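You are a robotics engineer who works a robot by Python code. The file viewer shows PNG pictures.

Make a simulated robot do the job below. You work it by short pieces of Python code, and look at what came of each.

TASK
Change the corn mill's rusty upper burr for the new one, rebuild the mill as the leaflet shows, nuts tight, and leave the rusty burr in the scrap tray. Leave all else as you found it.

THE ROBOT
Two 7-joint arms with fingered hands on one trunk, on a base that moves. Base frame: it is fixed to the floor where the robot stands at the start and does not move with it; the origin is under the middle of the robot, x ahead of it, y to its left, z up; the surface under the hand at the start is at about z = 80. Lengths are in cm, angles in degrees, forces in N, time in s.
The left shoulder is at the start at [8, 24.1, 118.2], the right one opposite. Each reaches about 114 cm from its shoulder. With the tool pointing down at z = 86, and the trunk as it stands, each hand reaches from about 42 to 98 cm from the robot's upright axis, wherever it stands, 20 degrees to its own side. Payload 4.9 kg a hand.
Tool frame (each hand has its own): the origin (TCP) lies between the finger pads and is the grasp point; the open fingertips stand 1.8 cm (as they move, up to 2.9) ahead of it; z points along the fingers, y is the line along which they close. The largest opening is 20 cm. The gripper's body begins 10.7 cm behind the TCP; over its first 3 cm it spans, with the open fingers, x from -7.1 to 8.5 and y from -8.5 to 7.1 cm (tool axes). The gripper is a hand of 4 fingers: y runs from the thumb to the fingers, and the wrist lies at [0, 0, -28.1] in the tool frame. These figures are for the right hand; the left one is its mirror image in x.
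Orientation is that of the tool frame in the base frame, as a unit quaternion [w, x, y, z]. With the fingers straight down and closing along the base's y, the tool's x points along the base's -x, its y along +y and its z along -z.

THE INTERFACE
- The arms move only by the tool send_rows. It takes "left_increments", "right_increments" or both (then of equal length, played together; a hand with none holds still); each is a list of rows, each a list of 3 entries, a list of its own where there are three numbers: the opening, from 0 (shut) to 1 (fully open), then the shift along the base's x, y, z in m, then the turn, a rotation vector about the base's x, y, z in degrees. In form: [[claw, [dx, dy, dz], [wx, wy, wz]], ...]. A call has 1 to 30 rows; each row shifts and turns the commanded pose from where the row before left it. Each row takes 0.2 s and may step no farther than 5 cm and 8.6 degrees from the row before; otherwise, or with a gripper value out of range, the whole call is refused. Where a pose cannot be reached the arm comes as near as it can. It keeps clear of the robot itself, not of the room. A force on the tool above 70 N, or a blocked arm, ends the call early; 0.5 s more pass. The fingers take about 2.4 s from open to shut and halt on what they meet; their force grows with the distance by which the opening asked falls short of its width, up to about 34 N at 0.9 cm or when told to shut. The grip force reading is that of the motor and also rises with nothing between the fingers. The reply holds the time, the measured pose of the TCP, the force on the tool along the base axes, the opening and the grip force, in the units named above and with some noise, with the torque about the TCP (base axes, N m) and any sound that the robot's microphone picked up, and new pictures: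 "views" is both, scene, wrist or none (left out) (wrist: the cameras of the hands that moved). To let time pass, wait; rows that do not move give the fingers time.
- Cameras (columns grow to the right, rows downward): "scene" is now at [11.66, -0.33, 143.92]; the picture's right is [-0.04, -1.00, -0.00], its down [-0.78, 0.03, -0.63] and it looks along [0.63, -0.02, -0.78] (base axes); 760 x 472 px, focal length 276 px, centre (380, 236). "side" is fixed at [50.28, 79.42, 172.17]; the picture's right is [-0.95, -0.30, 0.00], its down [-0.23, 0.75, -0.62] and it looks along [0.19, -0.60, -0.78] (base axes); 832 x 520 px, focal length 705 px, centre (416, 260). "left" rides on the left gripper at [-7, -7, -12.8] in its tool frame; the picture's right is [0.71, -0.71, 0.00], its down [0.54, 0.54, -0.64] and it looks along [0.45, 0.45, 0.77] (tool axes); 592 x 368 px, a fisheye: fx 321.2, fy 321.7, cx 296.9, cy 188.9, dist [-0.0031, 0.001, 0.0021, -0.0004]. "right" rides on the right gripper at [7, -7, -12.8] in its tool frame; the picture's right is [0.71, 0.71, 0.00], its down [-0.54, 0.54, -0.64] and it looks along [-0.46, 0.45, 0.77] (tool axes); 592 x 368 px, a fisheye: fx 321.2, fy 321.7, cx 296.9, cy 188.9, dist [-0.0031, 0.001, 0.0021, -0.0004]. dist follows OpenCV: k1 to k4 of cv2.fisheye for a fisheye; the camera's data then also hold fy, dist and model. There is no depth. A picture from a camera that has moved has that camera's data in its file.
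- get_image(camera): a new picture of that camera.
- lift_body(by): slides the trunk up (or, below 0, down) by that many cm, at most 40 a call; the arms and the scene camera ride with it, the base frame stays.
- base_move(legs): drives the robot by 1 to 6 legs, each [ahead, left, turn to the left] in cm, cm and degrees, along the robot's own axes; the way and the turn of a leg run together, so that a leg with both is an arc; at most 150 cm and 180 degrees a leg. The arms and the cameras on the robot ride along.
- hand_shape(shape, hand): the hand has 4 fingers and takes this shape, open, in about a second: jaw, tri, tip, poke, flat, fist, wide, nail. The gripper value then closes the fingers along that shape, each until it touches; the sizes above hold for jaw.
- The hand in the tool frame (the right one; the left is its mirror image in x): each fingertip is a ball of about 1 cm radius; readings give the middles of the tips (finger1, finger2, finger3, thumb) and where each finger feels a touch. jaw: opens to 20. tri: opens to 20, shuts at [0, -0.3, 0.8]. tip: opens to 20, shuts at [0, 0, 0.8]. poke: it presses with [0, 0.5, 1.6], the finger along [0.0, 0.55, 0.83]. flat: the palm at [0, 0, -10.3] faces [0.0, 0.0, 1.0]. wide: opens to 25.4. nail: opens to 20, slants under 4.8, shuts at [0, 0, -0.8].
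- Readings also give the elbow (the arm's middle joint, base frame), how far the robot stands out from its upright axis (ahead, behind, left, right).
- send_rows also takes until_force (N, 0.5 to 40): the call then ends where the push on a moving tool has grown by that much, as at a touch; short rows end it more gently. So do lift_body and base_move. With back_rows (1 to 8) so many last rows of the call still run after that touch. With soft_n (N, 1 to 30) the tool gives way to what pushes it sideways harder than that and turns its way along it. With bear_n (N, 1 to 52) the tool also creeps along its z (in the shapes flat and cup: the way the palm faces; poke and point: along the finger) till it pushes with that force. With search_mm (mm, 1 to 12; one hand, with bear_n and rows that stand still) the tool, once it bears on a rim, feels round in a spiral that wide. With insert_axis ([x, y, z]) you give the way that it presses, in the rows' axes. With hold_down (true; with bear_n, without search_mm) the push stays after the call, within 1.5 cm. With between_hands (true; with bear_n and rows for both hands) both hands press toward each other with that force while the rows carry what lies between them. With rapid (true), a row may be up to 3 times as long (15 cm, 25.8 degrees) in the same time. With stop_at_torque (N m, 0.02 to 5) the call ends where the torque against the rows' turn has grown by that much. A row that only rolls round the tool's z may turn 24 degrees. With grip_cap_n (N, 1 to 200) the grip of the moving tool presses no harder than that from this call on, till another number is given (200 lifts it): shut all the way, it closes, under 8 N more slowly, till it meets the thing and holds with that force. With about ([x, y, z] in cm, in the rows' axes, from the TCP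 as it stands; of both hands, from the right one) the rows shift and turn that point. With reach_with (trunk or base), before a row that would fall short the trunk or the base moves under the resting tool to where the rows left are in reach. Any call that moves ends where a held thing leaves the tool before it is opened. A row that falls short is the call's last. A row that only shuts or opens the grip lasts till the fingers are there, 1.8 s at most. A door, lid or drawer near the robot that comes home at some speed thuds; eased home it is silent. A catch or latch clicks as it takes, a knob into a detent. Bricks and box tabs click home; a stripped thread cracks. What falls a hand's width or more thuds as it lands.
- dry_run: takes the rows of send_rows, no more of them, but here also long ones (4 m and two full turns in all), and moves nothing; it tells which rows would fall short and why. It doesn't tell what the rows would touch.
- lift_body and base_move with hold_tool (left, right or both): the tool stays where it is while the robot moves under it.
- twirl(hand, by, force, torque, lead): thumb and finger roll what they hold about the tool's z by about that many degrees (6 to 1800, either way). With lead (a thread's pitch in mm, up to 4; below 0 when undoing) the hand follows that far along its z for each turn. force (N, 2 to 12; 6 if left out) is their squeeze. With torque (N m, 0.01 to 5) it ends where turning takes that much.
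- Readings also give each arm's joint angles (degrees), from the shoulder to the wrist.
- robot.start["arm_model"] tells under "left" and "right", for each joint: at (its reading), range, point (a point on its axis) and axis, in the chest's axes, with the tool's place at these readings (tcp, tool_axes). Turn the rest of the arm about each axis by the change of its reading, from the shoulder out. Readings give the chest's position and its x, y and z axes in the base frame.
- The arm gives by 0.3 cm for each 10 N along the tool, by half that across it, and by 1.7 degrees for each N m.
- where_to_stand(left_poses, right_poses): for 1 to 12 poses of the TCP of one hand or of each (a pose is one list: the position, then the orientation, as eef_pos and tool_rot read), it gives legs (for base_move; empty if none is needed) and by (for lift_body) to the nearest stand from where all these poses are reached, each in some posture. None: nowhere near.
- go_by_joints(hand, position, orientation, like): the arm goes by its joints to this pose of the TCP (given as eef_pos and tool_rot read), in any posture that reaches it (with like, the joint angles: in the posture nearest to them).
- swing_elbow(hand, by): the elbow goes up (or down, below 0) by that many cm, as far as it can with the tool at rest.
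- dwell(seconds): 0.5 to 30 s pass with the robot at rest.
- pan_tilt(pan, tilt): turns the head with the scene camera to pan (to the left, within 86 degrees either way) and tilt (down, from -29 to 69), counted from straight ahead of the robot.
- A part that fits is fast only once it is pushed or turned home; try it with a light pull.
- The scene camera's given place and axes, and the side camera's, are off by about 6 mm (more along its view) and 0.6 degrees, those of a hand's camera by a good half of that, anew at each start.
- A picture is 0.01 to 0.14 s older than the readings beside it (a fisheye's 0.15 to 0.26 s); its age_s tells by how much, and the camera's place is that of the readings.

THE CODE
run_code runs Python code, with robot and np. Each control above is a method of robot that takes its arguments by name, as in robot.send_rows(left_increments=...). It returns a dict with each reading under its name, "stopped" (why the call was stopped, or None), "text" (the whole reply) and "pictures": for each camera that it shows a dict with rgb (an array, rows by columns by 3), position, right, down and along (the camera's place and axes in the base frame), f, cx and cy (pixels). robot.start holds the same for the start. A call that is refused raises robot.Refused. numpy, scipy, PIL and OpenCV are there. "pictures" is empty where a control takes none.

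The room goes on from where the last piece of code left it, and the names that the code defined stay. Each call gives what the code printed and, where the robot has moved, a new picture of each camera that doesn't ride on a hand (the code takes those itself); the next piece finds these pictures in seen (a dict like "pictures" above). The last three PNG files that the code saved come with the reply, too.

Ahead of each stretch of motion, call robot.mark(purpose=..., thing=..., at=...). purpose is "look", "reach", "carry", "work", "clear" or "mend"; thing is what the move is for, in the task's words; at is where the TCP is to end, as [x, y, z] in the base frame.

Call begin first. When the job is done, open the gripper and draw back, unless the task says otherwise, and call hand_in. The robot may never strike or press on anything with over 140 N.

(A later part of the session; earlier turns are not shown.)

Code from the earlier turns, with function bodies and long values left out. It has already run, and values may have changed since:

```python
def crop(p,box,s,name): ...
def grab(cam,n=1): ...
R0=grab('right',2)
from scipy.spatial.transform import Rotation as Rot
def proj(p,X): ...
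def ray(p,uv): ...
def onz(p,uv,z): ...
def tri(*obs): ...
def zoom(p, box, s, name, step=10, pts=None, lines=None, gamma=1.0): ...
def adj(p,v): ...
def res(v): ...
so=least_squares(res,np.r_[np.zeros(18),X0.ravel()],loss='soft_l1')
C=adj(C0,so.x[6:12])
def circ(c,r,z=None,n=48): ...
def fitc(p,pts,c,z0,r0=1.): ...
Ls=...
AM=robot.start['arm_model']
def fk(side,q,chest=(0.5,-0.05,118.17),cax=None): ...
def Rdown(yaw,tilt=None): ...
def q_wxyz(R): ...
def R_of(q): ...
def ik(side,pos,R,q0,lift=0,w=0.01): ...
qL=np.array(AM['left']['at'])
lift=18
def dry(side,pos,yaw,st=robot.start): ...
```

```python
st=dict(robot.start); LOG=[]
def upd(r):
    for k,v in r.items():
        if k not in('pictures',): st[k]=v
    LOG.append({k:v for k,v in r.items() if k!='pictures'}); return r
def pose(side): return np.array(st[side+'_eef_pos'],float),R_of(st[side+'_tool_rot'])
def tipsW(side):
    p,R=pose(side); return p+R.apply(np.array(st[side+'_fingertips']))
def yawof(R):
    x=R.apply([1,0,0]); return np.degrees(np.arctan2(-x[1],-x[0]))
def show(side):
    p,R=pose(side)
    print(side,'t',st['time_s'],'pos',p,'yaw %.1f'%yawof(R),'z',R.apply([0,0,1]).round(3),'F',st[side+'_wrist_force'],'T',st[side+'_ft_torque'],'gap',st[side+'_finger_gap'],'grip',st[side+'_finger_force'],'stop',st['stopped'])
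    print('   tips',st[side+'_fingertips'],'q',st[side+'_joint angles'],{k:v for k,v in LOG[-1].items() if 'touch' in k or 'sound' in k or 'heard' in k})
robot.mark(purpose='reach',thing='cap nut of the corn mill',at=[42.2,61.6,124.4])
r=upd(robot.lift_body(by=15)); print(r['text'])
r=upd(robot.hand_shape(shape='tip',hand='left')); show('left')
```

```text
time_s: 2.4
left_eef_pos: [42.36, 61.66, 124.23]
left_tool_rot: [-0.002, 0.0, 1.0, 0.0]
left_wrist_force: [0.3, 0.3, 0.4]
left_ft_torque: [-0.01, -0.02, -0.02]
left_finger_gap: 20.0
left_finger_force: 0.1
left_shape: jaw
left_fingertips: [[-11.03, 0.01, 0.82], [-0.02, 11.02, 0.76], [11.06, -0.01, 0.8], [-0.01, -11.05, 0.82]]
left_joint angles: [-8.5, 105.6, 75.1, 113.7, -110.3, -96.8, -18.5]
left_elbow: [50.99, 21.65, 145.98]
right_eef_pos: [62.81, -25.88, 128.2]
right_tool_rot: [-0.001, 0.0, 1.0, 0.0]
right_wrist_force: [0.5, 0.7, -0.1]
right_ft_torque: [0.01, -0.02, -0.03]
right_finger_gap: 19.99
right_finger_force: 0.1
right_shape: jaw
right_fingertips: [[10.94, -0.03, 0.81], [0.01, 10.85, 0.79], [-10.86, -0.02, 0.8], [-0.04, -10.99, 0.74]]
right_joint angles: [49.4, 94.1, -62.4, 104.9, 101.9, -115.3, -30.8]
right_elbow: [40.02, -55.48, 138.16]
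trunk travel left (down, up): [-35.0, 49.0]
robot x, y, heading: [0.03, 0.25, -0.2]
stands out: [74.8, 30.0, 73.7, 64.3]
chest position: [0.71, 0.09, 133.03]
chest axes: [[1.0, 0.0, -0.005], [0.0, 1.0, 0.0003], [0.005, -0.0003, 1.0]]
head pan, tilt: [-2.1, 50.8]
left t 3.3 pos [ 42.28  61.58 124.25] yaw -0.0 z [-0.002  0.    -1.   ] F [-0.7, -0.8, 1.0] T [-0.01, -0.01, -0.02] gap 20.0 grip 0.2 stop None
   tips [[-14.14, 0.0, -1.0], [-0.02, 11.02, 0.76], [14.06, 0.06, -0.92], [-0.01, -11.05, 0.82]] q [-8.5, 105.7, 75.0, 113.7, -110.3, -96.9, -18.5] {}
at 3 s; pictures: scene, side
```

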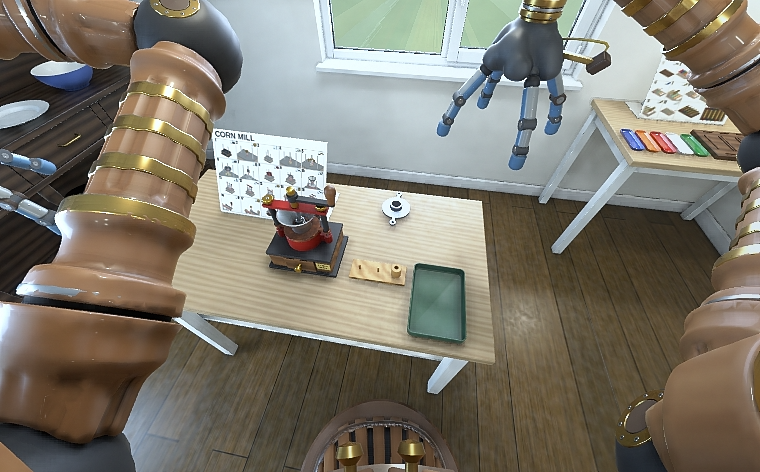

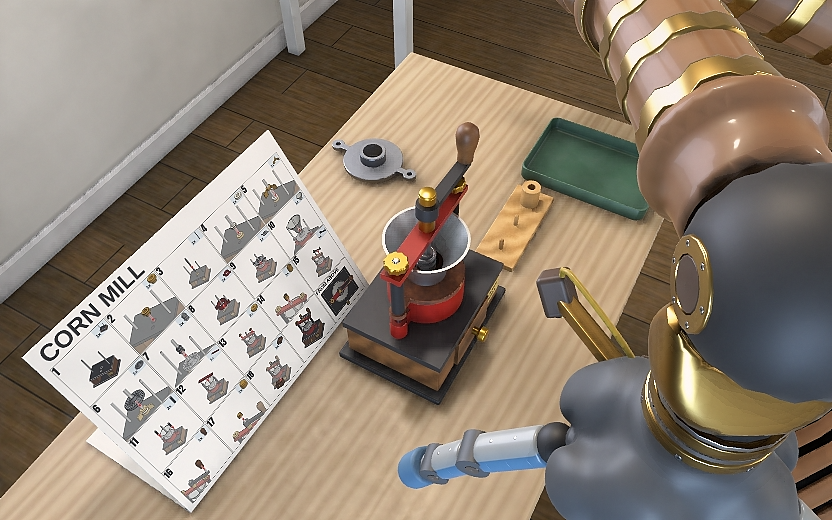

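```python
YL=-146.6
q1,e,el=ik('left',np.array([64.,28,124]),Rdown(YL),np.array([50,95,-78,100,95,-100,0.]),15); print(q1,e,el)
robot.mark(purpose='reach',thing='cap nut of the corn mill',at=[64,28,124])
try:
    r=upd(robot.go_by_joints(hand='left',position=[64,28,124],orientation=q_wxyz(Rdown(YL)),like=[float(x) for x in q1])); show('left')
    La=grab('left',3); zoom(La,(0,0,592,368),2,'a.png',step=0,lines=Ls)
except robot.Refused as e: print('refused',e)
```

```text
[  54.   98.  -72.  104.  102. -105.   -3.] 0.0 [ 37.  57. 141.]
refused it found no way there; nothing moved
at 3 s; pictures: scene, side
```

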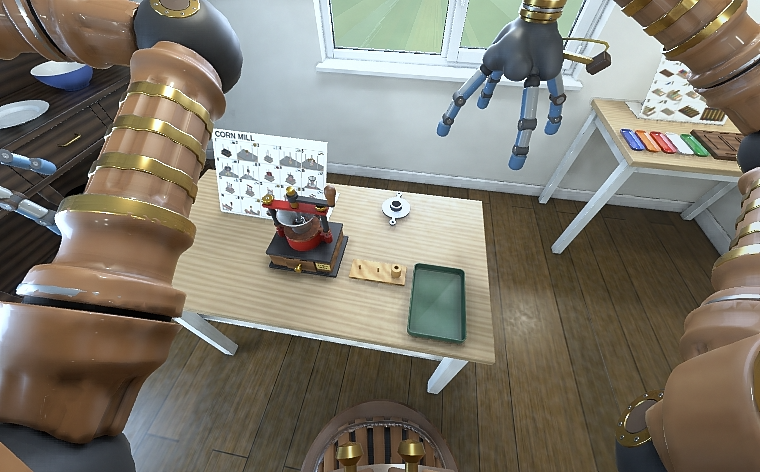

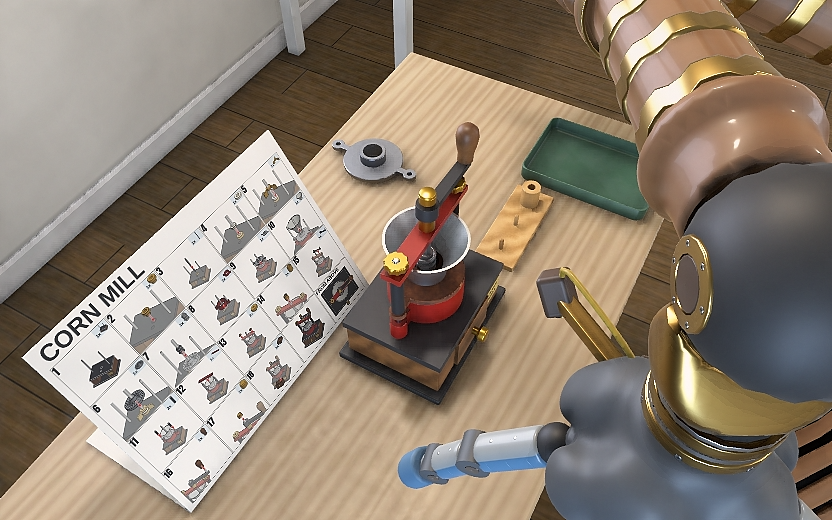

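```python
from scipy.optimize import minimize
ch=(0.65,0.05,133.05); q0=np.array(st['left_joint angles']); rg=np.array(AM['left']['range'])
fl=np.array([[15,0,0],[-15,0,0],[0,12,1],[0,-12,1],[-8,-8,-13]])
def seg(a,b,n=9):
    return [fk('left',a+(b-a)*s,ch) for s in np.linspace(0,1,n)]
def cost(qm,pr=False):
    c=0
    for a,b in((q0,qm),(qm,q1)):
        F=seg(a,b); P=np.array([f[0] for f in F]); d=P[-1]-P[0]
        t=np.clip((P-P[0])@d/(d@d),0,1); dev=np.linalg.norm(P-P[0]-t[:,None]*d,axis=1)
        low=np.array([(f[0]+fl@f[1].T)[:,2].min() for f in F]); el=np.array([f[2][3][2] for f in F])
        c+=np.linalg.norm(np.diff(P,axis=0),axis=1).sum()+5*np.maximum(dev-12,0).sum()+5*np.maximum(119-low,0).sum()+5*np.maximum(100-el,0).sum()+5*np.maximum(min(P[0,2],P[-1,2])-2-P[:,2],0).sum()+0.1*np.linalg.norm(b-a)
        if pr:
            for f,dv,l in zip(F,dev,low): print(f[0].round(0),f[1][:,2].round(2),'el',f[2][3].round(0),'dev %.0f low %.0f'%(dv,l))
    return c
s=minimize(cost,[25,60,0,95,0,-90,-10],method='Powell',bounds=[(a+8,b-8) for a,b in rg],options=dict(maxfev=1500))
qm=s.x; print(qm.round(0),s.fun); cost(qm,True)
```

```text
[  81.   86.   -2.   95.   61. -107.   -8.] 213.52356259349034
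[ 42.  62. 124.] [ 0.  0. -1.] el [ 51.  22. 146.] dev 0 low 123
[ 42.  74. 133.] [ 0.27  0.31 -0.91] el [ 51.  30. 145.] dev 8 low 128
[ 40.  84. 145.] [ 0.41  0.6  -0.68] el [ 50.  38. 144.] dev 12 low 137
[ 37.  89. 158.] [ 0.48  0.78 -0.39] el [ 47.  45. 142.] dev 12 low 149
[ 36.  89. 169.] [ 0.55  0.82 -0.13] el [ 42.  52. 141.] dev 11 low 159
[ 37.  87. 176.] [0.65 0.76 0.01] el [ 37.  58. 139.] dev 13 low 165
[ 40.  84. 178.] [0.76 0.65 0.02] el [ 30.  63. 138.] dev 12 low 166
[ 42.  82. 174.] [ 0.86  0.5  -0.11] el [ 23.  66. 136.] dev 7 low 162
[ 43.  81. 167.] [ 0.89  0.33 -0.32] el [ 15.  68. 134.] dev 0 low 155
[ 43.  81. 167.] [ 0.89  0.33 -0.32] el [ 15.  68. 134.] dev 0 low 155
[ 51.  74. 164.] [ 0.88  0.22 -0.42] el [ 19.  68. 135.] dev 7 low 153
[ 58.  66. 160.] [ 0.84  0.11 -0.54] el [ 22.  67. 136.] dev 11 low 150
[ 64.  58. 155.] [ 0.76  0.03 -0.65] el [ 25.  66. 137.] dev 14 low 146
[ 67.  50. 149.] [ 0.64 -0.04 -0.76] el [ 28.  64. 138.] dev 14 low 142
[ 69.  43. 143.] [ 0.51 -0.07 -0.86] el [ 30.  63. 139.] dev 13 low 137
[ 69.  37. 137.] [ 0.35 -0.07 -0.93] el [ 33.  61. 139.] dev 9 low 132
[ 67.  32. 130.] [ 0.18 -0.05 -0.98] el [ 35.  59. 140.] dev 5 low 127
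[ 65.  28. 124.] [ 0.01  0.   -1.  ] el [ 37.  58. 141.] dev 0 low 123
at 3 s; pictures: none, as the robot has not moved
```

```python
best=[]
for init in ([15,45,0,85,0,-100,-10],[20,60,0,50,0,-100,-10],[15,50,0,90,0,-60,-10]):
    s=minimize(cost,init,method='Nelder-Mead',options=dict(maxfev=1200,initial_simplex=np.vstack([init,np.array(init)+8*np.eye(7)])))
    print(s.x.round(0),round(s.fun)); best.append((s.fun,s.x))
qm=min(best,key=lambda t:t[0])[1]; cost(qm,True)
```

```text
[   8.   97.   25.   67.  -28. -163.   64.] 142
[   8.   98.   26.   67.  -25. -163.   19.] 141
[   8.   97.   25.   65.  -29. -165.   -1.] 139
[ 42.  62. 124.] [ 0.  0. -1.] el [ 51.  22. 146.] dev 0 low 123
[ 48.  63. 130.] [ 0.18  0.04 -0.98] el [ 51.  23. 146.] dev 6 low 128
[ 54.  63. 136.] [ 0.32  0.05 -0.95] el [ 51.  25. 145.] dev 10 low 132
[ 59.  61. 142.] [ 0.41  0.01 -0.91] el [ 51.  26. 145.] dev 12 low 136
[ 63.  58. 146.] [ 0.44 -0.05 -0.9 ] el [ 51.  27. 144.] dev 12 low 140
[ 66.  53. 149.] [ 0.41 -0.13 -0.9 ] el [ 51.  29. 144.] dev 10 low 143
[ 67.  49. 150.] [ 0.32 -0.21 -0.92] el [ 51.  30. 143.] dev 7 low 145
[ 66.  44. 150.] [ 0.17 -0.27 -0.95] el [ 51.  31. 143.] dev 3 low 146
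[ 65.  41. 150.] [-0.04 -0.31 -0.95] el [ 51.  32. 142.] dev 0 low 146
[ 65.  41. 150.] [-0.04 -0.31 -0.95] el [ 51.  32. 142.] dev 0 low 146
[ 67.  44. 153.] [ 0.19 -0.1  -0.98] el [ 50.  36. 143.] dev 5 low 151
[ 69.  45. 157.] [ 0.37  0.08 -0.92] el [ 49.  39. 143.] dev 9 low 152
[ 71.  44. 159.] [ 0.5   0.2  -0.84] el [ 48.  42. 143.] dev 11 low 152
[ 73.  40. 159.] [ 0.56  0.24 -0.79] el [ 46.  46. 143.] dev 12 low 152
[ 75.  36. 154.] [ 0.56  0.22 -0.8 ] el [ 45.  49. 142.] dev 12 low 147
[ 75.  32. 145.] [ 0.47  0.17 -0.86] el [ 43.  52. 142.] dev 12 low 139
[ 71.  30. 135.] [ 0.28  0.1  -0.95] el [ 40.  55. 141.] dev 7 low 130
[ 65.  28. 124.] [ 0.01  0.   -1.  ] el [ 37.  58. 141.] dev 0 low 123
at 3 s; pictures: none, as the robot has not moved
```

```python
best=[]
for init in ([15,45,0,85,0,-100,-10],[20,70,0,45,0,-100,-10],[15,50,0,90,0,-60,-10],[15,60,10,70,-20,-100,-10]):
    s=minimize(cost,init,method='Nelder-Mead',bounds=[(a+6,b-6) for a,b in rg],options=dict(maxfev=900,initial_simplex=np.vstack([init,np.array(init)+8*np.eye(7)])))
    print(s.x.round(0),round(s.fun)); best.append((s.fun,s.x))
qm=min(best,key=lambda t:t[0])[1]; cost(qm,True)
```

```text
[ -16.   98.   19.   45.  -99. -103. -104.] 189
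[ -11.  107.   23.   33.  -96. -109.   24.] 179
[ -35.   52.    8.  141.  -23. -105.  106.] 279
[ -11.  105.   23.   32.  -99. -109.  -16.] 178
[ 42.  62. 124.] [ 0.  0. -1.] el [ 51.  22. 146.] dev 0 low 123
[ 48.  65. 132.] [ 0.01  0.14 -0.99] el [ 51.  21. 147.] dev 6 low 129
[ 53.  65. 139.] [ 0.01  0.28 -0.96] el [ 51.  21. 147.] dev 10 low 135
[ 59.  64. 146.] [ 0.01  0.4  -0.92] el [ 51.  21. 147.] dev 12 low 141
[ 64.  62. 152.] [ 0.01  0.52 -0.85] el [ 50.  20. 148.] dev 12 low 146
[ 69.  58. 157.] [-0.    0.63 -0.78] el [ 50.  20. 148.] dev 11 low 150
[ 73.  53. 160.] [-0.02  0.72 -0.69] el [ 50.  19. 148.] dev 8 low 152
[ 77.  48. 162.] [-0.05  0.81 -0.59] el [ 50.  18. 148.] dev 4 low 151
[ 80.  43. 161.] [-0.08  0.88 -0.48] el [ 50.  18. 149.] dev 0 low 149
[ 80.  43. 161.] [-0.08  0.88 -0.48] el [ 50.  18. 149.] dev 0 low 149
[ 81.  49. 164.] [ 0.11  0.82 -0.56] el [ 50.  23. 148.] dev 6 low 154
[ 82.  51. 167.] [ 0.35  0.77 -0.54] el [ 50.  28. 147.] dev 10 low 159
[ 84.  49. 171.] [ 0.57  0.69 -0.46] el [ 50.  33. 147.] dev 12 low 161
[ 86.  44. 171.] [ 0.73  0.55 -0.41] el [ 49.  38. 146.] dev 11 low 162
[ 87.  37. 165.] [ 0.79  0.38 -0.48] el [ 47.  43. 145.] dev 10 low 156
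[ 85.  32. 153.] [ 0.72  0.22 -0.66] el [ 44.  48. 143.] dev 12 low 144
[ 78.  29. 138.] [ 0.45  0.1  -0.89] el [ 41.  53. 142.] dev 9 low 131
[ 65.  28. 124.] [ 0.01  0.   -1.  ] el [ 37.  58. 141.] dev 0 low 123
at 3 s; pictures: none, as the robot has not moved
```

```python
from scipy.spatial.transform import Slerp
CMD={s:pose(s) for s in('left','right')}; GR={'left':1.0,'right':1.0}
def plan(side,wps,R=None,grip=None,v=4.0,w=7.5,blend=4.0,rspan=(0,1),gspan=(0,1),n=None,ease=True,start=None):
    p0,R0=CMD[side] if start is None else start
    P=[p0]+[np.array(x,float) for x in wps]; R=R0 if R is None else R
    pts=[P[0]]
    for i in range(1,len(P)-1):
        a=P[i-1]-P[i]; b=P[i+1]-P[i]; la=np.linalg.norm(a); lb=np.linalg.norm(b)
        bl=blend[i-1] if hasattr(blend,'__len__') else blend
        A=P[i]+a/la*min(bl,la/2); B=P[i]+b/lb*min(bl,lb/2)
        pts+=[(1-t)**2*A+2*t*(1-t)*P[i]+t*t*B for t in np.linspace(0,1,10)]
    pts.append(P[-1]); pts=np.array(pts)
    L=np.r_[0,np.cumsum(np.linalg.norm(np.diff(pts,axis=0),axis=1)+1e-9)]
    rv=(R*R0.inv()).as_rotvec(); g0=GR[side]; g1=g0 if grip is None else grip
    def mk(N):
        t=np.arange(N+1)/N
        if ease and N>2:
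            sp=np.minimum(1,np.minimum(np.arange(N)+0.7,N-np.arange(N)-0.4)/min(3,N/2)); t=np.r_[0,np.cumsum(sp)]/sp.sum()
        X=np.c_[[np.interp(t*L[-1],L,pts[:,k]) for k in range(3)]].T
        tr=np.clip((t-rspan[0])/(rspan[1]-rspan[0]),0,1); tg=np.clip((t-gspan[0])/(gspan[1]-gspan[0]),0,1)
        return X,tr,tg
    N=n or 1
    while True:
        X,tr,tg=mk(N)
        if np.linalg.norm(np.diff(X,axis=0),axis=1).max()<=v and np.degrees(np.linalg.norm(rv))*np.diff(tr).max()<=w: break
        N+=1
    rows=[[float(g0+(g1-g0)*tg[i+1]),[float(x) for x in (X[i+1]-X[i])/100],[float(x) for x in np.degrees(rv)*(tr[i+1]-tr[i])]] for i in range(N)]
    return rows
def send(rows,quiet=False,**kw):
    # rows: dict side->rows
    N=max(len(x) for x in rows.values())
    rows={s:x+[[x[-1][0],[0,0,0],[0,0,0]]]*(N-len(x)) for s,x in rows.items()}
    for i in range(0,N,30):
        r=upd(robot.send_rows(**{s+'_increments':x[i:i+30] for s,x in rows.items()},**kw))
        for s,x in rows.items():
            p,R=CMD[s]
            for row in x[i:i+30]:
                p=p+100*np.array(row[1]); R=Rot.from_rotvec(np.radians(row[2]))*R
            CMD[s]=(p,R); GR[s]=x[i:i+30][-1][0]
            if r['stopped'] or any(k in kw for k in('bear_n','soft_n','about')): CMD[s]=pose(s)
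        if r['stopped']: break
    if not quiet:
        for s in rows: show(s); print('   cmd-meas',(CMD[s][0]-pose(s)[0]).round(2))
        extra=[l for l in r['text'].split('\n') if not l.startswith(('left_','right_','time_s','trunk','robot x','stands','chest','head pan'))]
        if extra: print('   ',extra)
    return r
def move(side,wps,R=None,grip=None,kw={},**k): return send({side:plan(side,wps,R,grip,**k)},**kw)
def still(side,g,n=1): return [[g,[0,0,0],[0,0,0]] for i in range(n)]
def gap(cm): return float(np.clip(cm/20,0,1))
robot.mark(purpose='reach',thing='cap nut of the corn mill',at=[66.5,20.5,119])
r=upd(robot.hand_shape(shape='tip',hand='right'))
sh=np.array([8.1,24.2]); pl=CMD['left'][0]
wl=[]
for a,z in((22,121),(45,116)):
    q=sh+Rot.from_euler('z',a,degrees=True).as_matrix()[:2,:2]@(pl[:2]-sh); wl.append([q[0],q[1],z])
rl=plan('left',wl,Rdown(45),blend=10)
YR=-11.6
rr=plan('right',[(66.0,14,125),(66.8,21,119)],Rdown(YR),gap(5),blend=8,v=3.5)
print(len(rl),len(rr),wl)
N=max(len(rl),len(rr)); pad=lambda x:x+still('',x[-1][0],N-len(x))
print(robot.dry_run(left_increments=pad(rl),right_increments=pad(rr))['text'])
print(onz(C,(90,205),0),onz(C,(20,230),0))
```

```text
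13 17 [[np.float64(25.788349687206), np.float64(71.66218584666238), 121], [np.float64(5.837258300203045), np.float64(74.80056126170933), 116]]
every row is in reach
left fingertips at the last pose, as now bent (base frame): [[15.7, 84.9, 117.1], [-2.1, 82.7, 115.3], [-4.4, 64.8, 117.0], [13.5, 67.1, 115.3]]
right fingertips at the last pose, as now bent (base frame): [[52.6, 23.9, 120.1], [68.8, 31.7, 118.3], [80.7, 18.2, 120.1], [64.4, 10.2, 118.3]]
[161.61862881 206.35921867   0.        ] [138.66154671 238.48382794   0.        ]
at 4 s; pictures: scene, side
```

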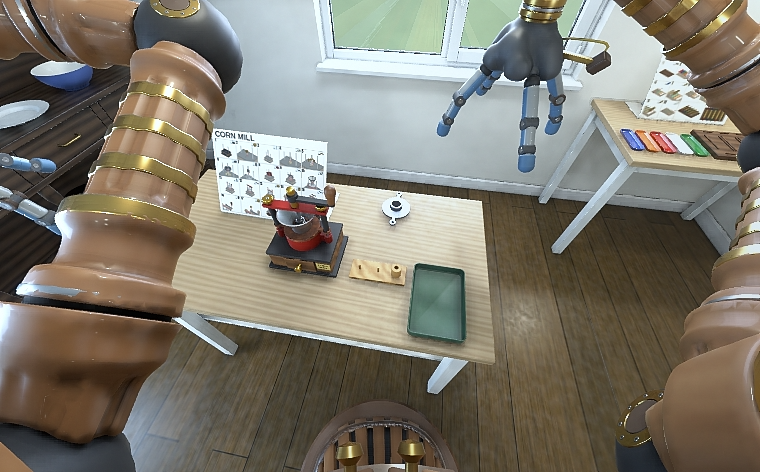

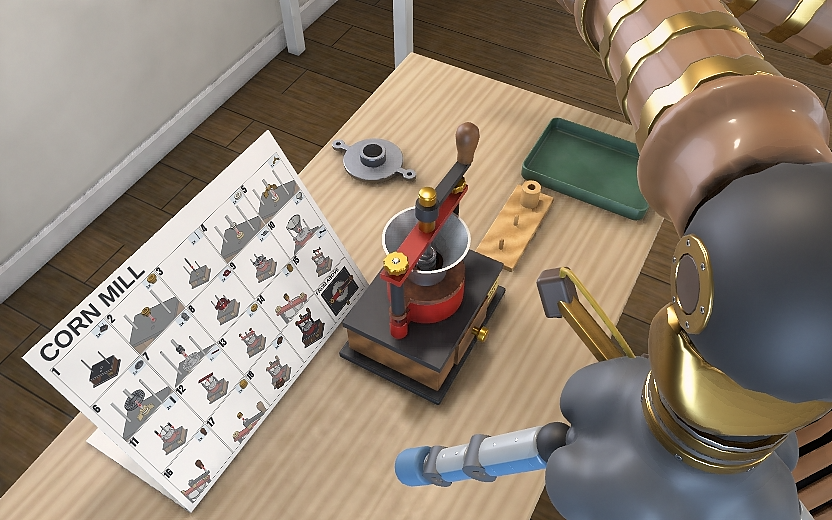

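```python
PICS={}
def hp(name,side='right',n=3):
    ps=[];acc=0
    for i in range(n):
        r=robot.get_image(camera=side); p=r['pictures'][side]; ps.append(p); acc=acc+p['rgb'].astype(float)
        if i==0 and n>1: rr_=r
    p=dict(p); p['rgb']=(acc/n).round().astype(np.uint8)
    for k in('position','right','down','along'): p[k]=np.mean([x[k] for x in ps],axis=0)
    p['tcp']=pose(side); p['tips']=np.array(st[side+'_fingertips']); PICS[name]=p; return p
hp('r1')
r=send({'left':rl,'right':rr})
p=hp('r2'); zoom(p,(0,0,592,368),2.5,'a.png',step=0,lines=Ls)
print(robot.get_image(camera='right')['text'])
```

```text
left t 8.8 pos [  5.63  74.99 116.17] yaw 44.9 z [ 0.005  0.004 -1.   ] F [0.3, -0.9, -1.2] T [0.0, 0.0, -0.01] gap 19.97 grip 0.1 stop None
   tips [[-14.57, 0.02, -1.25], [-0.02, 11.02, 0.76], [14.59, -0.03, -1.36], [-0.01, -11.05, 0.82]] q [36.2, 103.9, 84.1, 117.9, -104.4, -88.9, -19.7] {}
   cmd-meas [ 0.21 -0.19 -0.17]
right t 8.8 pos [ 66.56  21.11 119.15] yaw -11.4 z [ 0.002 -0.    -1.   ] F [-0.2, 0.3, -0.6] T [-0.03, 0.04, -0.01] gap 4.98 grip 0.1 stop None
   tips [[14.6, -0.01, -1.31], [0.01, 3.41, 0.82], [-14.54, 0.0, -1.37], [-0.03, -3.45, 0.83]] q [-2.6, 104.0, -90.8, 71.5, 103.3, -93.4, -4.1] {}
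   cmd-meas [ 0.24 -0.11 -0.15]
    ["left joints allow a turn about the tool's z of: [160.0, -190.0]", "right joints allow a turn about the tool's z of: [180.0, -160.0]"]
taken
at 9 s; pictures: scene, side, a.png
```

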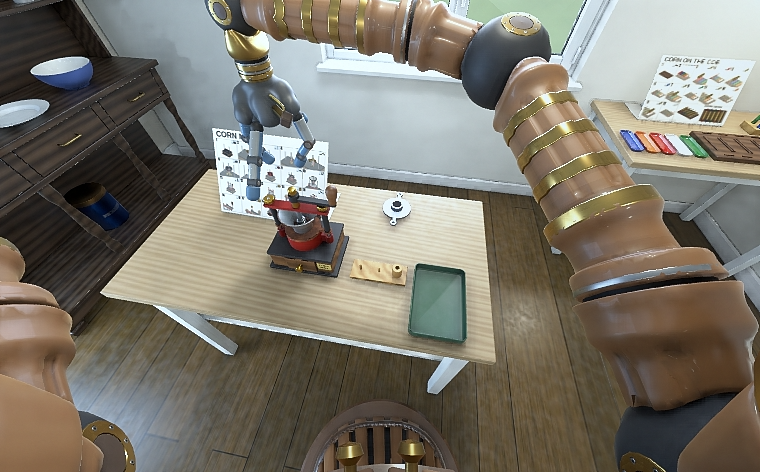

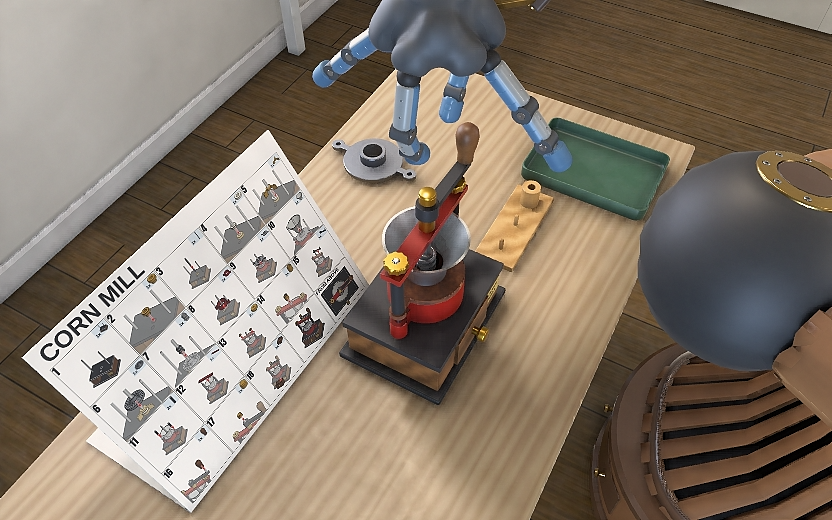

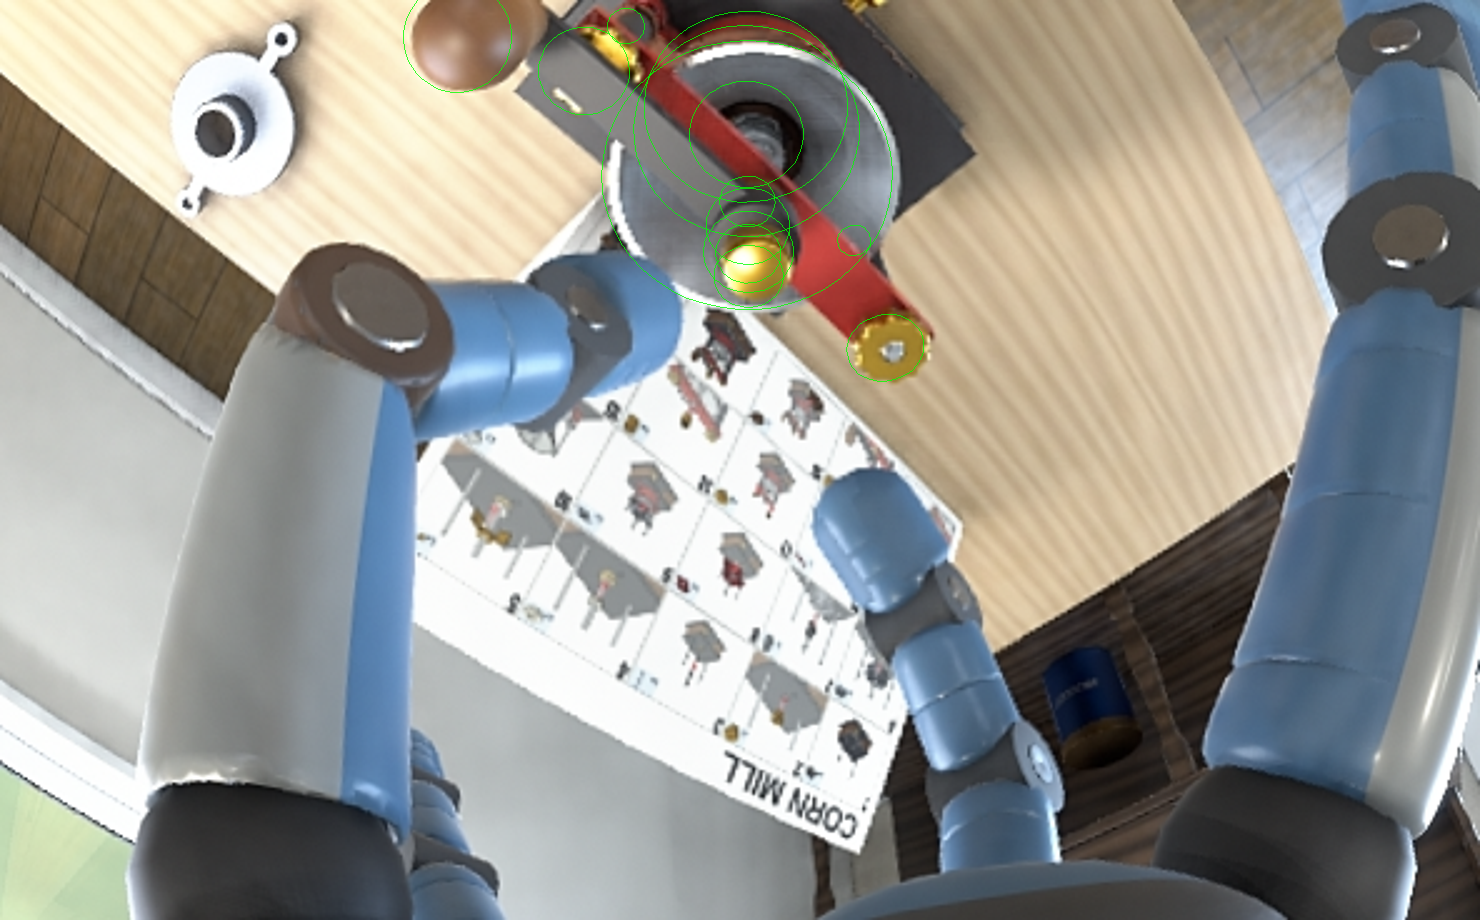

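```python
ps=[robot.get_image(camera='right') for i in range(6)]
print(ps[0].keys())
for x in ps: print(x['pictures']['right']['position'],x['pictures']['right']['along'])
S1=grab('side',4); S1a=adj(S1,so.x[:6]); PICS['s2']=S1; T2=tipsW('right'); print(T2)
def ball(p,c,r=1.0):
    d=np.array(c)-p['position']; D=np.linalg.norm(d); d=d/D; a=np.cross(d,[0.3,0.2,1]); a/=np.linalg.norm(a); b=np.cross(d,a); t=np.linspace(0,2*np.pi,40)
    return np.array(c)+r*D/np.sqrt(D*D-r*r)*(np.outer(np.cos(t),a)+np.outer(np.sin(t),b))
zoom(S1a,(300,40,590,200),5,'a.png',lines=[ball(S1a,t) for t in T2],pts=T2)
zoom(p,(190,0,400,260),5,'b.png',lines=[ball(p,t) for t in T2],pts=T2)
p0=PICS['r1']; pp,RR_=R_of(robot.start['right_tool_rot']),None
T0=np.array(robot.start['right_eef_pos'])+pp.apply(np.array(robot.start['right_fingertips']))
zoom(R0,(50,0,560,330),3,'c.png',step=0,lines=[ball(R0,t) for t in T0],pts=T0)
```

```text
dict_keys(['stopped', 'text', 'taken', 'pictures'])
[ 58.58  15.62 132.04] [ 0.5352  0.3544 -0.7667]
[ 58.58  15.62 132.04] [ 0.5352  0.3544 -0.7667]
[ 58.58  15.62 132.04] [ 0.5352  0.3544 -0.7667]
[ 58.58  15.62 132.04] [ 0.5352  0.3544 -0.7667]
[ 58.58  15.62 132.04] [ 0.5352  0.3544 -0.7667]
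[ 58.58  15.62 132.04] [ 0.5352  0.3544 -0.7667]
[[ 52.24169013  23.97729917 120.43093637]
 [ 67.2237485   24.45495367 118.33065703]
 [ 80.81218175  18.24525026 120.54893687]
 [ 65.91126166  17.72156291 118.31937815]]
at 9 s; pictures: a.png, b.png, c.png
```

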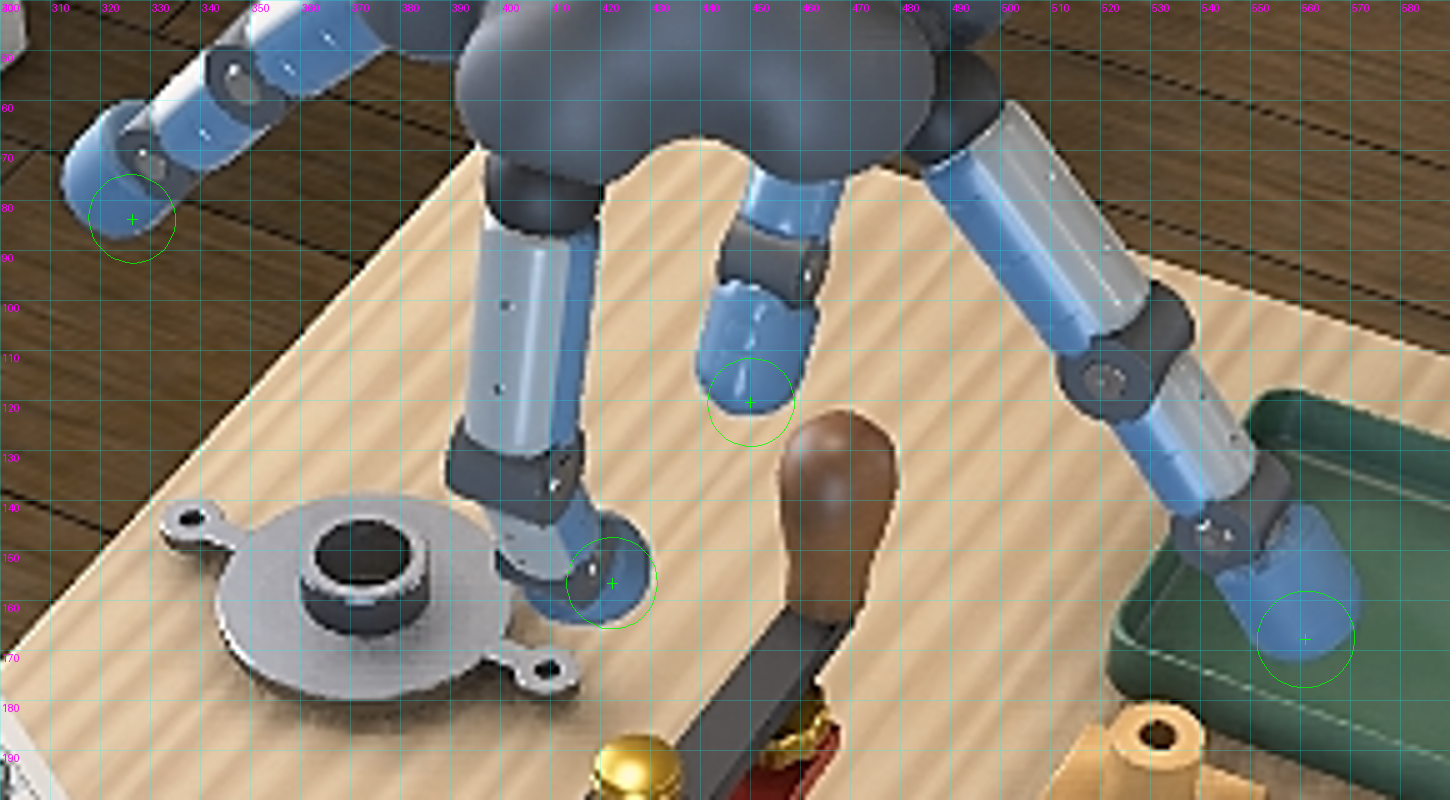

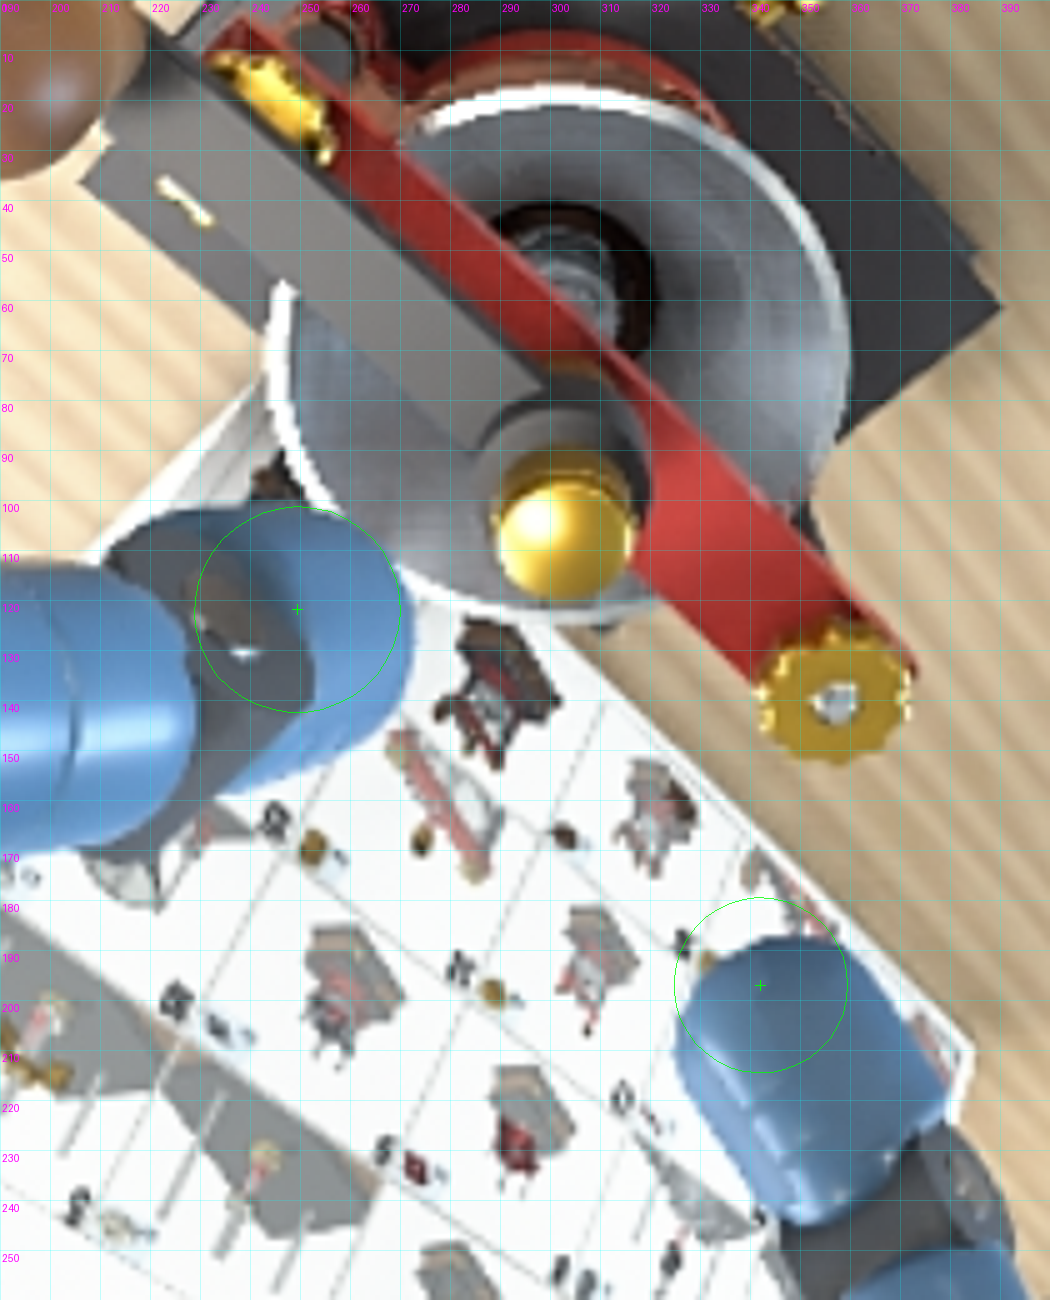

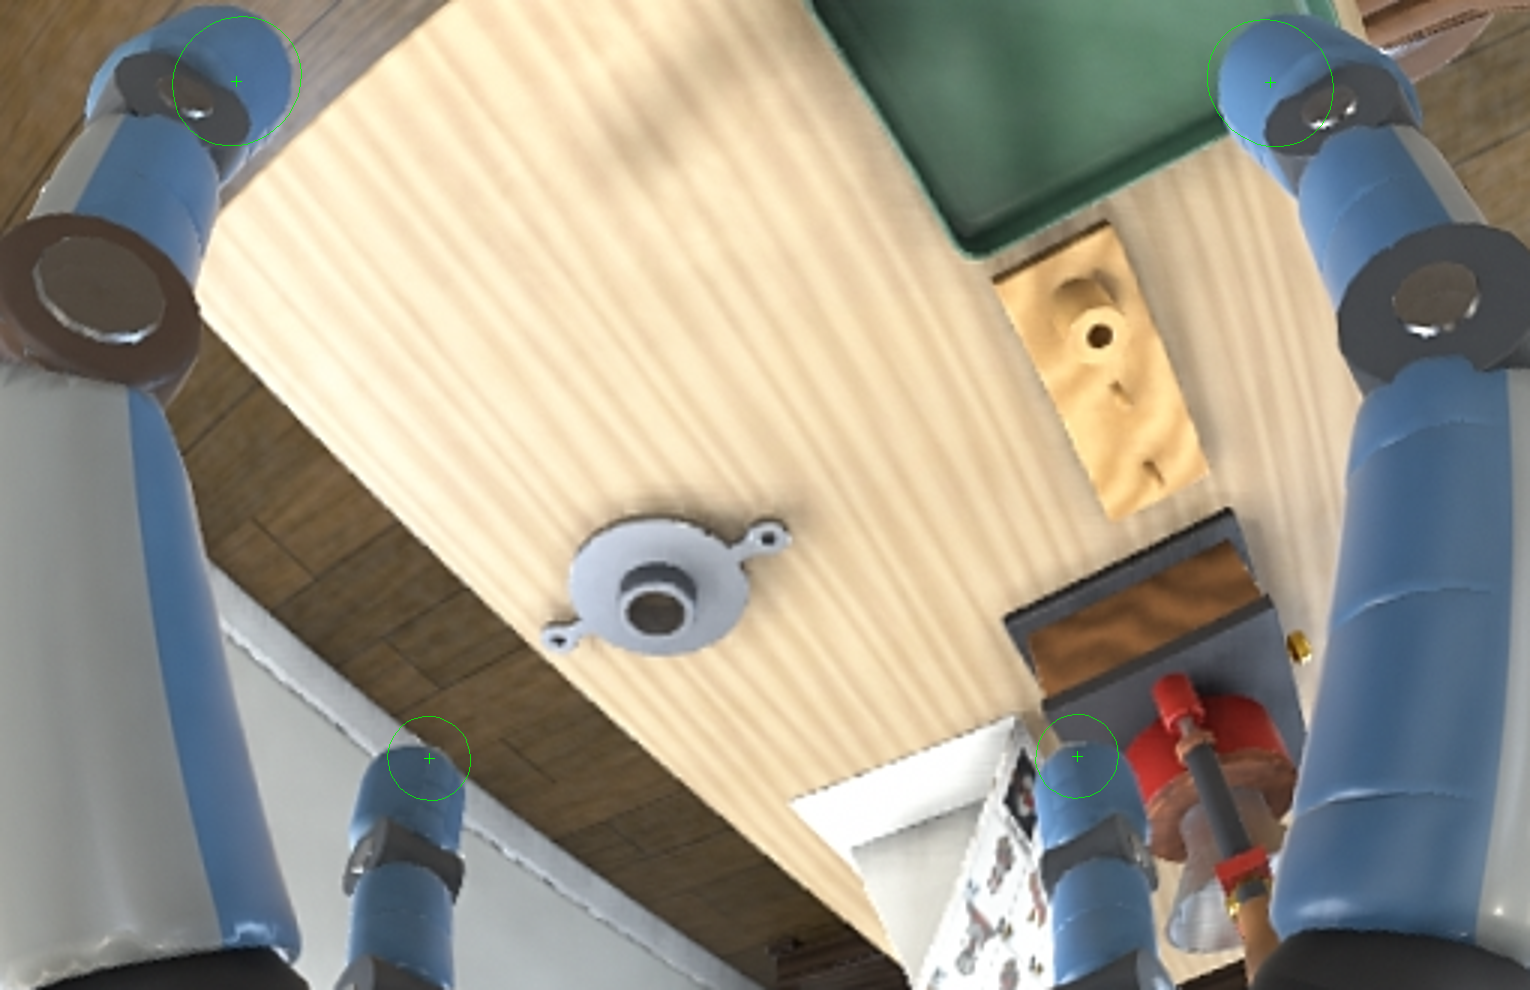

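```python
for i in range(4):
    r=upd(robot.dwell(seconds=0.5)); q=robot.get_image(camera='right')['pictures']['right']
    print(r['right_eef_pos'],r['right_tool_rot'],r['left_eef_pos'],r['chest position'],r['robot x, y, heading'],r['right_wrist_force'],r['right_ft_torque'],q['position'],q['along'])
print(r['text'])
zoom(p,(60,0,130,95),10,'a.png')
zoom(PICS['r1'],(230,110,440,290),6,'b.png')
zoom(p,(225,10,400,160),7,'c.png')
```

```text
[66.58, 21.12, 119.12] [0.001, 0.099, 0.995, 0.0] [5.65, 75.01, 116.15] [0.51, 0.48, 133.31] [0.03, 0.25, -0.2] [-0.5, -0.5, 0.0] [-0.02, 0.01, 0.03] [ 58.61  15.63 132.02] [ 0.5347  0.3538 -0.7674]
[66.58, 21.12, 119.12] [0.001, 0.099, 0.995, 0.0] [5.65, 75.0, 116.15] [0.51, 0.48, 133.31] [0.03, 0.25, -0.2] [-0.3, -0.6, -0.1] [-0.02, -0.01, -0.01] [ 58.61  15.63 132.02] [ 0.5348  0.3538 -0.7673]
[66.58, 21.12, 119.12] [0.001, 0.099, 0.995, 0.0] [5.65, 75.0, 116.15] [0.51, 0.47, 133.31] [0.03, 0.25, -0.2] [-0.1, 0.7, -0.2] [-0.01, -0.01, 0.01] [ 58.61  15.63 132.02] [ 0.5348  0.3539 -0.7673]
[66.58, 21.12, 119.12] [0.001, 0.099, 0.995, 0.0] [5.65, 75.0, 116.15] [0.51, 0.47, 133.31] [0.03, 0.25, -0.2] [-0.3, -0.6, -0.1] [-0.02, 0.01, 0.0] [ 58.61  15.63 132.02] [ 0.5348  0.3538 -0.7673]
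time_s: 10.8
left_eef_pos: [5.65, 75.0, 116.15]
left_tool_rot: [0.004, -0.382, 0.924, 0.0]
left_wrist_force: [0.4, -0.4, 0.1]
left_mean force: [-0.11, 0.26, 0.5]
left_ft_torque: [-0.01, 0.02, 0.0]
left_finger_gap: 19.97
left_finger_force: 0.1
left_shape: tip
left_fingertips: [[-14.57, 0.02, -1.25], [-0.02, 11.02, 0.76], [14.59, -0.03, -1.36], [-0.01, -11.05, 0.82]]
left_joint angles: [36.2, 103.9, 84.1, 117.8, -104.4, -88.9, -19.7]
left_elbow: [40.81, 52.82, 144.44]
right_eef_pos: [66.58, 21.12, 119.12]
right_tool_rot: [0.001, 0.099, 0.995, 0.0]
right_wrist_force: [-0.3, -0.6, -0.1]
right_mean force: [0.29, -0.21, 0.0]
right_ft_torque: [-0.02, 0.01, 0.0]
right_finger_gap: 4.98
right_finger_force: 0.1
right_shape: tip
right_fingertips: [[14.6, -0.01, -1.31], [0.01, 3.41, 0.82], [-14.54, 0.0, -1.37], [-0.03, -3.45, 0.83]]
right_joint angles: [-2.7, 103.9, -90.8, 71.4, 103.4, -93.4, -4.2]
right_elbow: [50.91, -17.86, 144.03]
trunk travel left (down, up): [-35.0, 49.0]
robot x, y, heading: [0.03, 0.25, -0.2]
stands out: [82.5, 30.0, 86.8, 31.9]
chest position: [0.51, 0.47, 133.31]
chest axes: [[1.0, 0.0, -0.004], [0.0, 1.0, -0.003], [0.004, 0.003, 1.0]]
head pan, tilt: [-2.1, 50.8]
at 11 s; pictures: scene, side, a.png, b.png, c.png
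```

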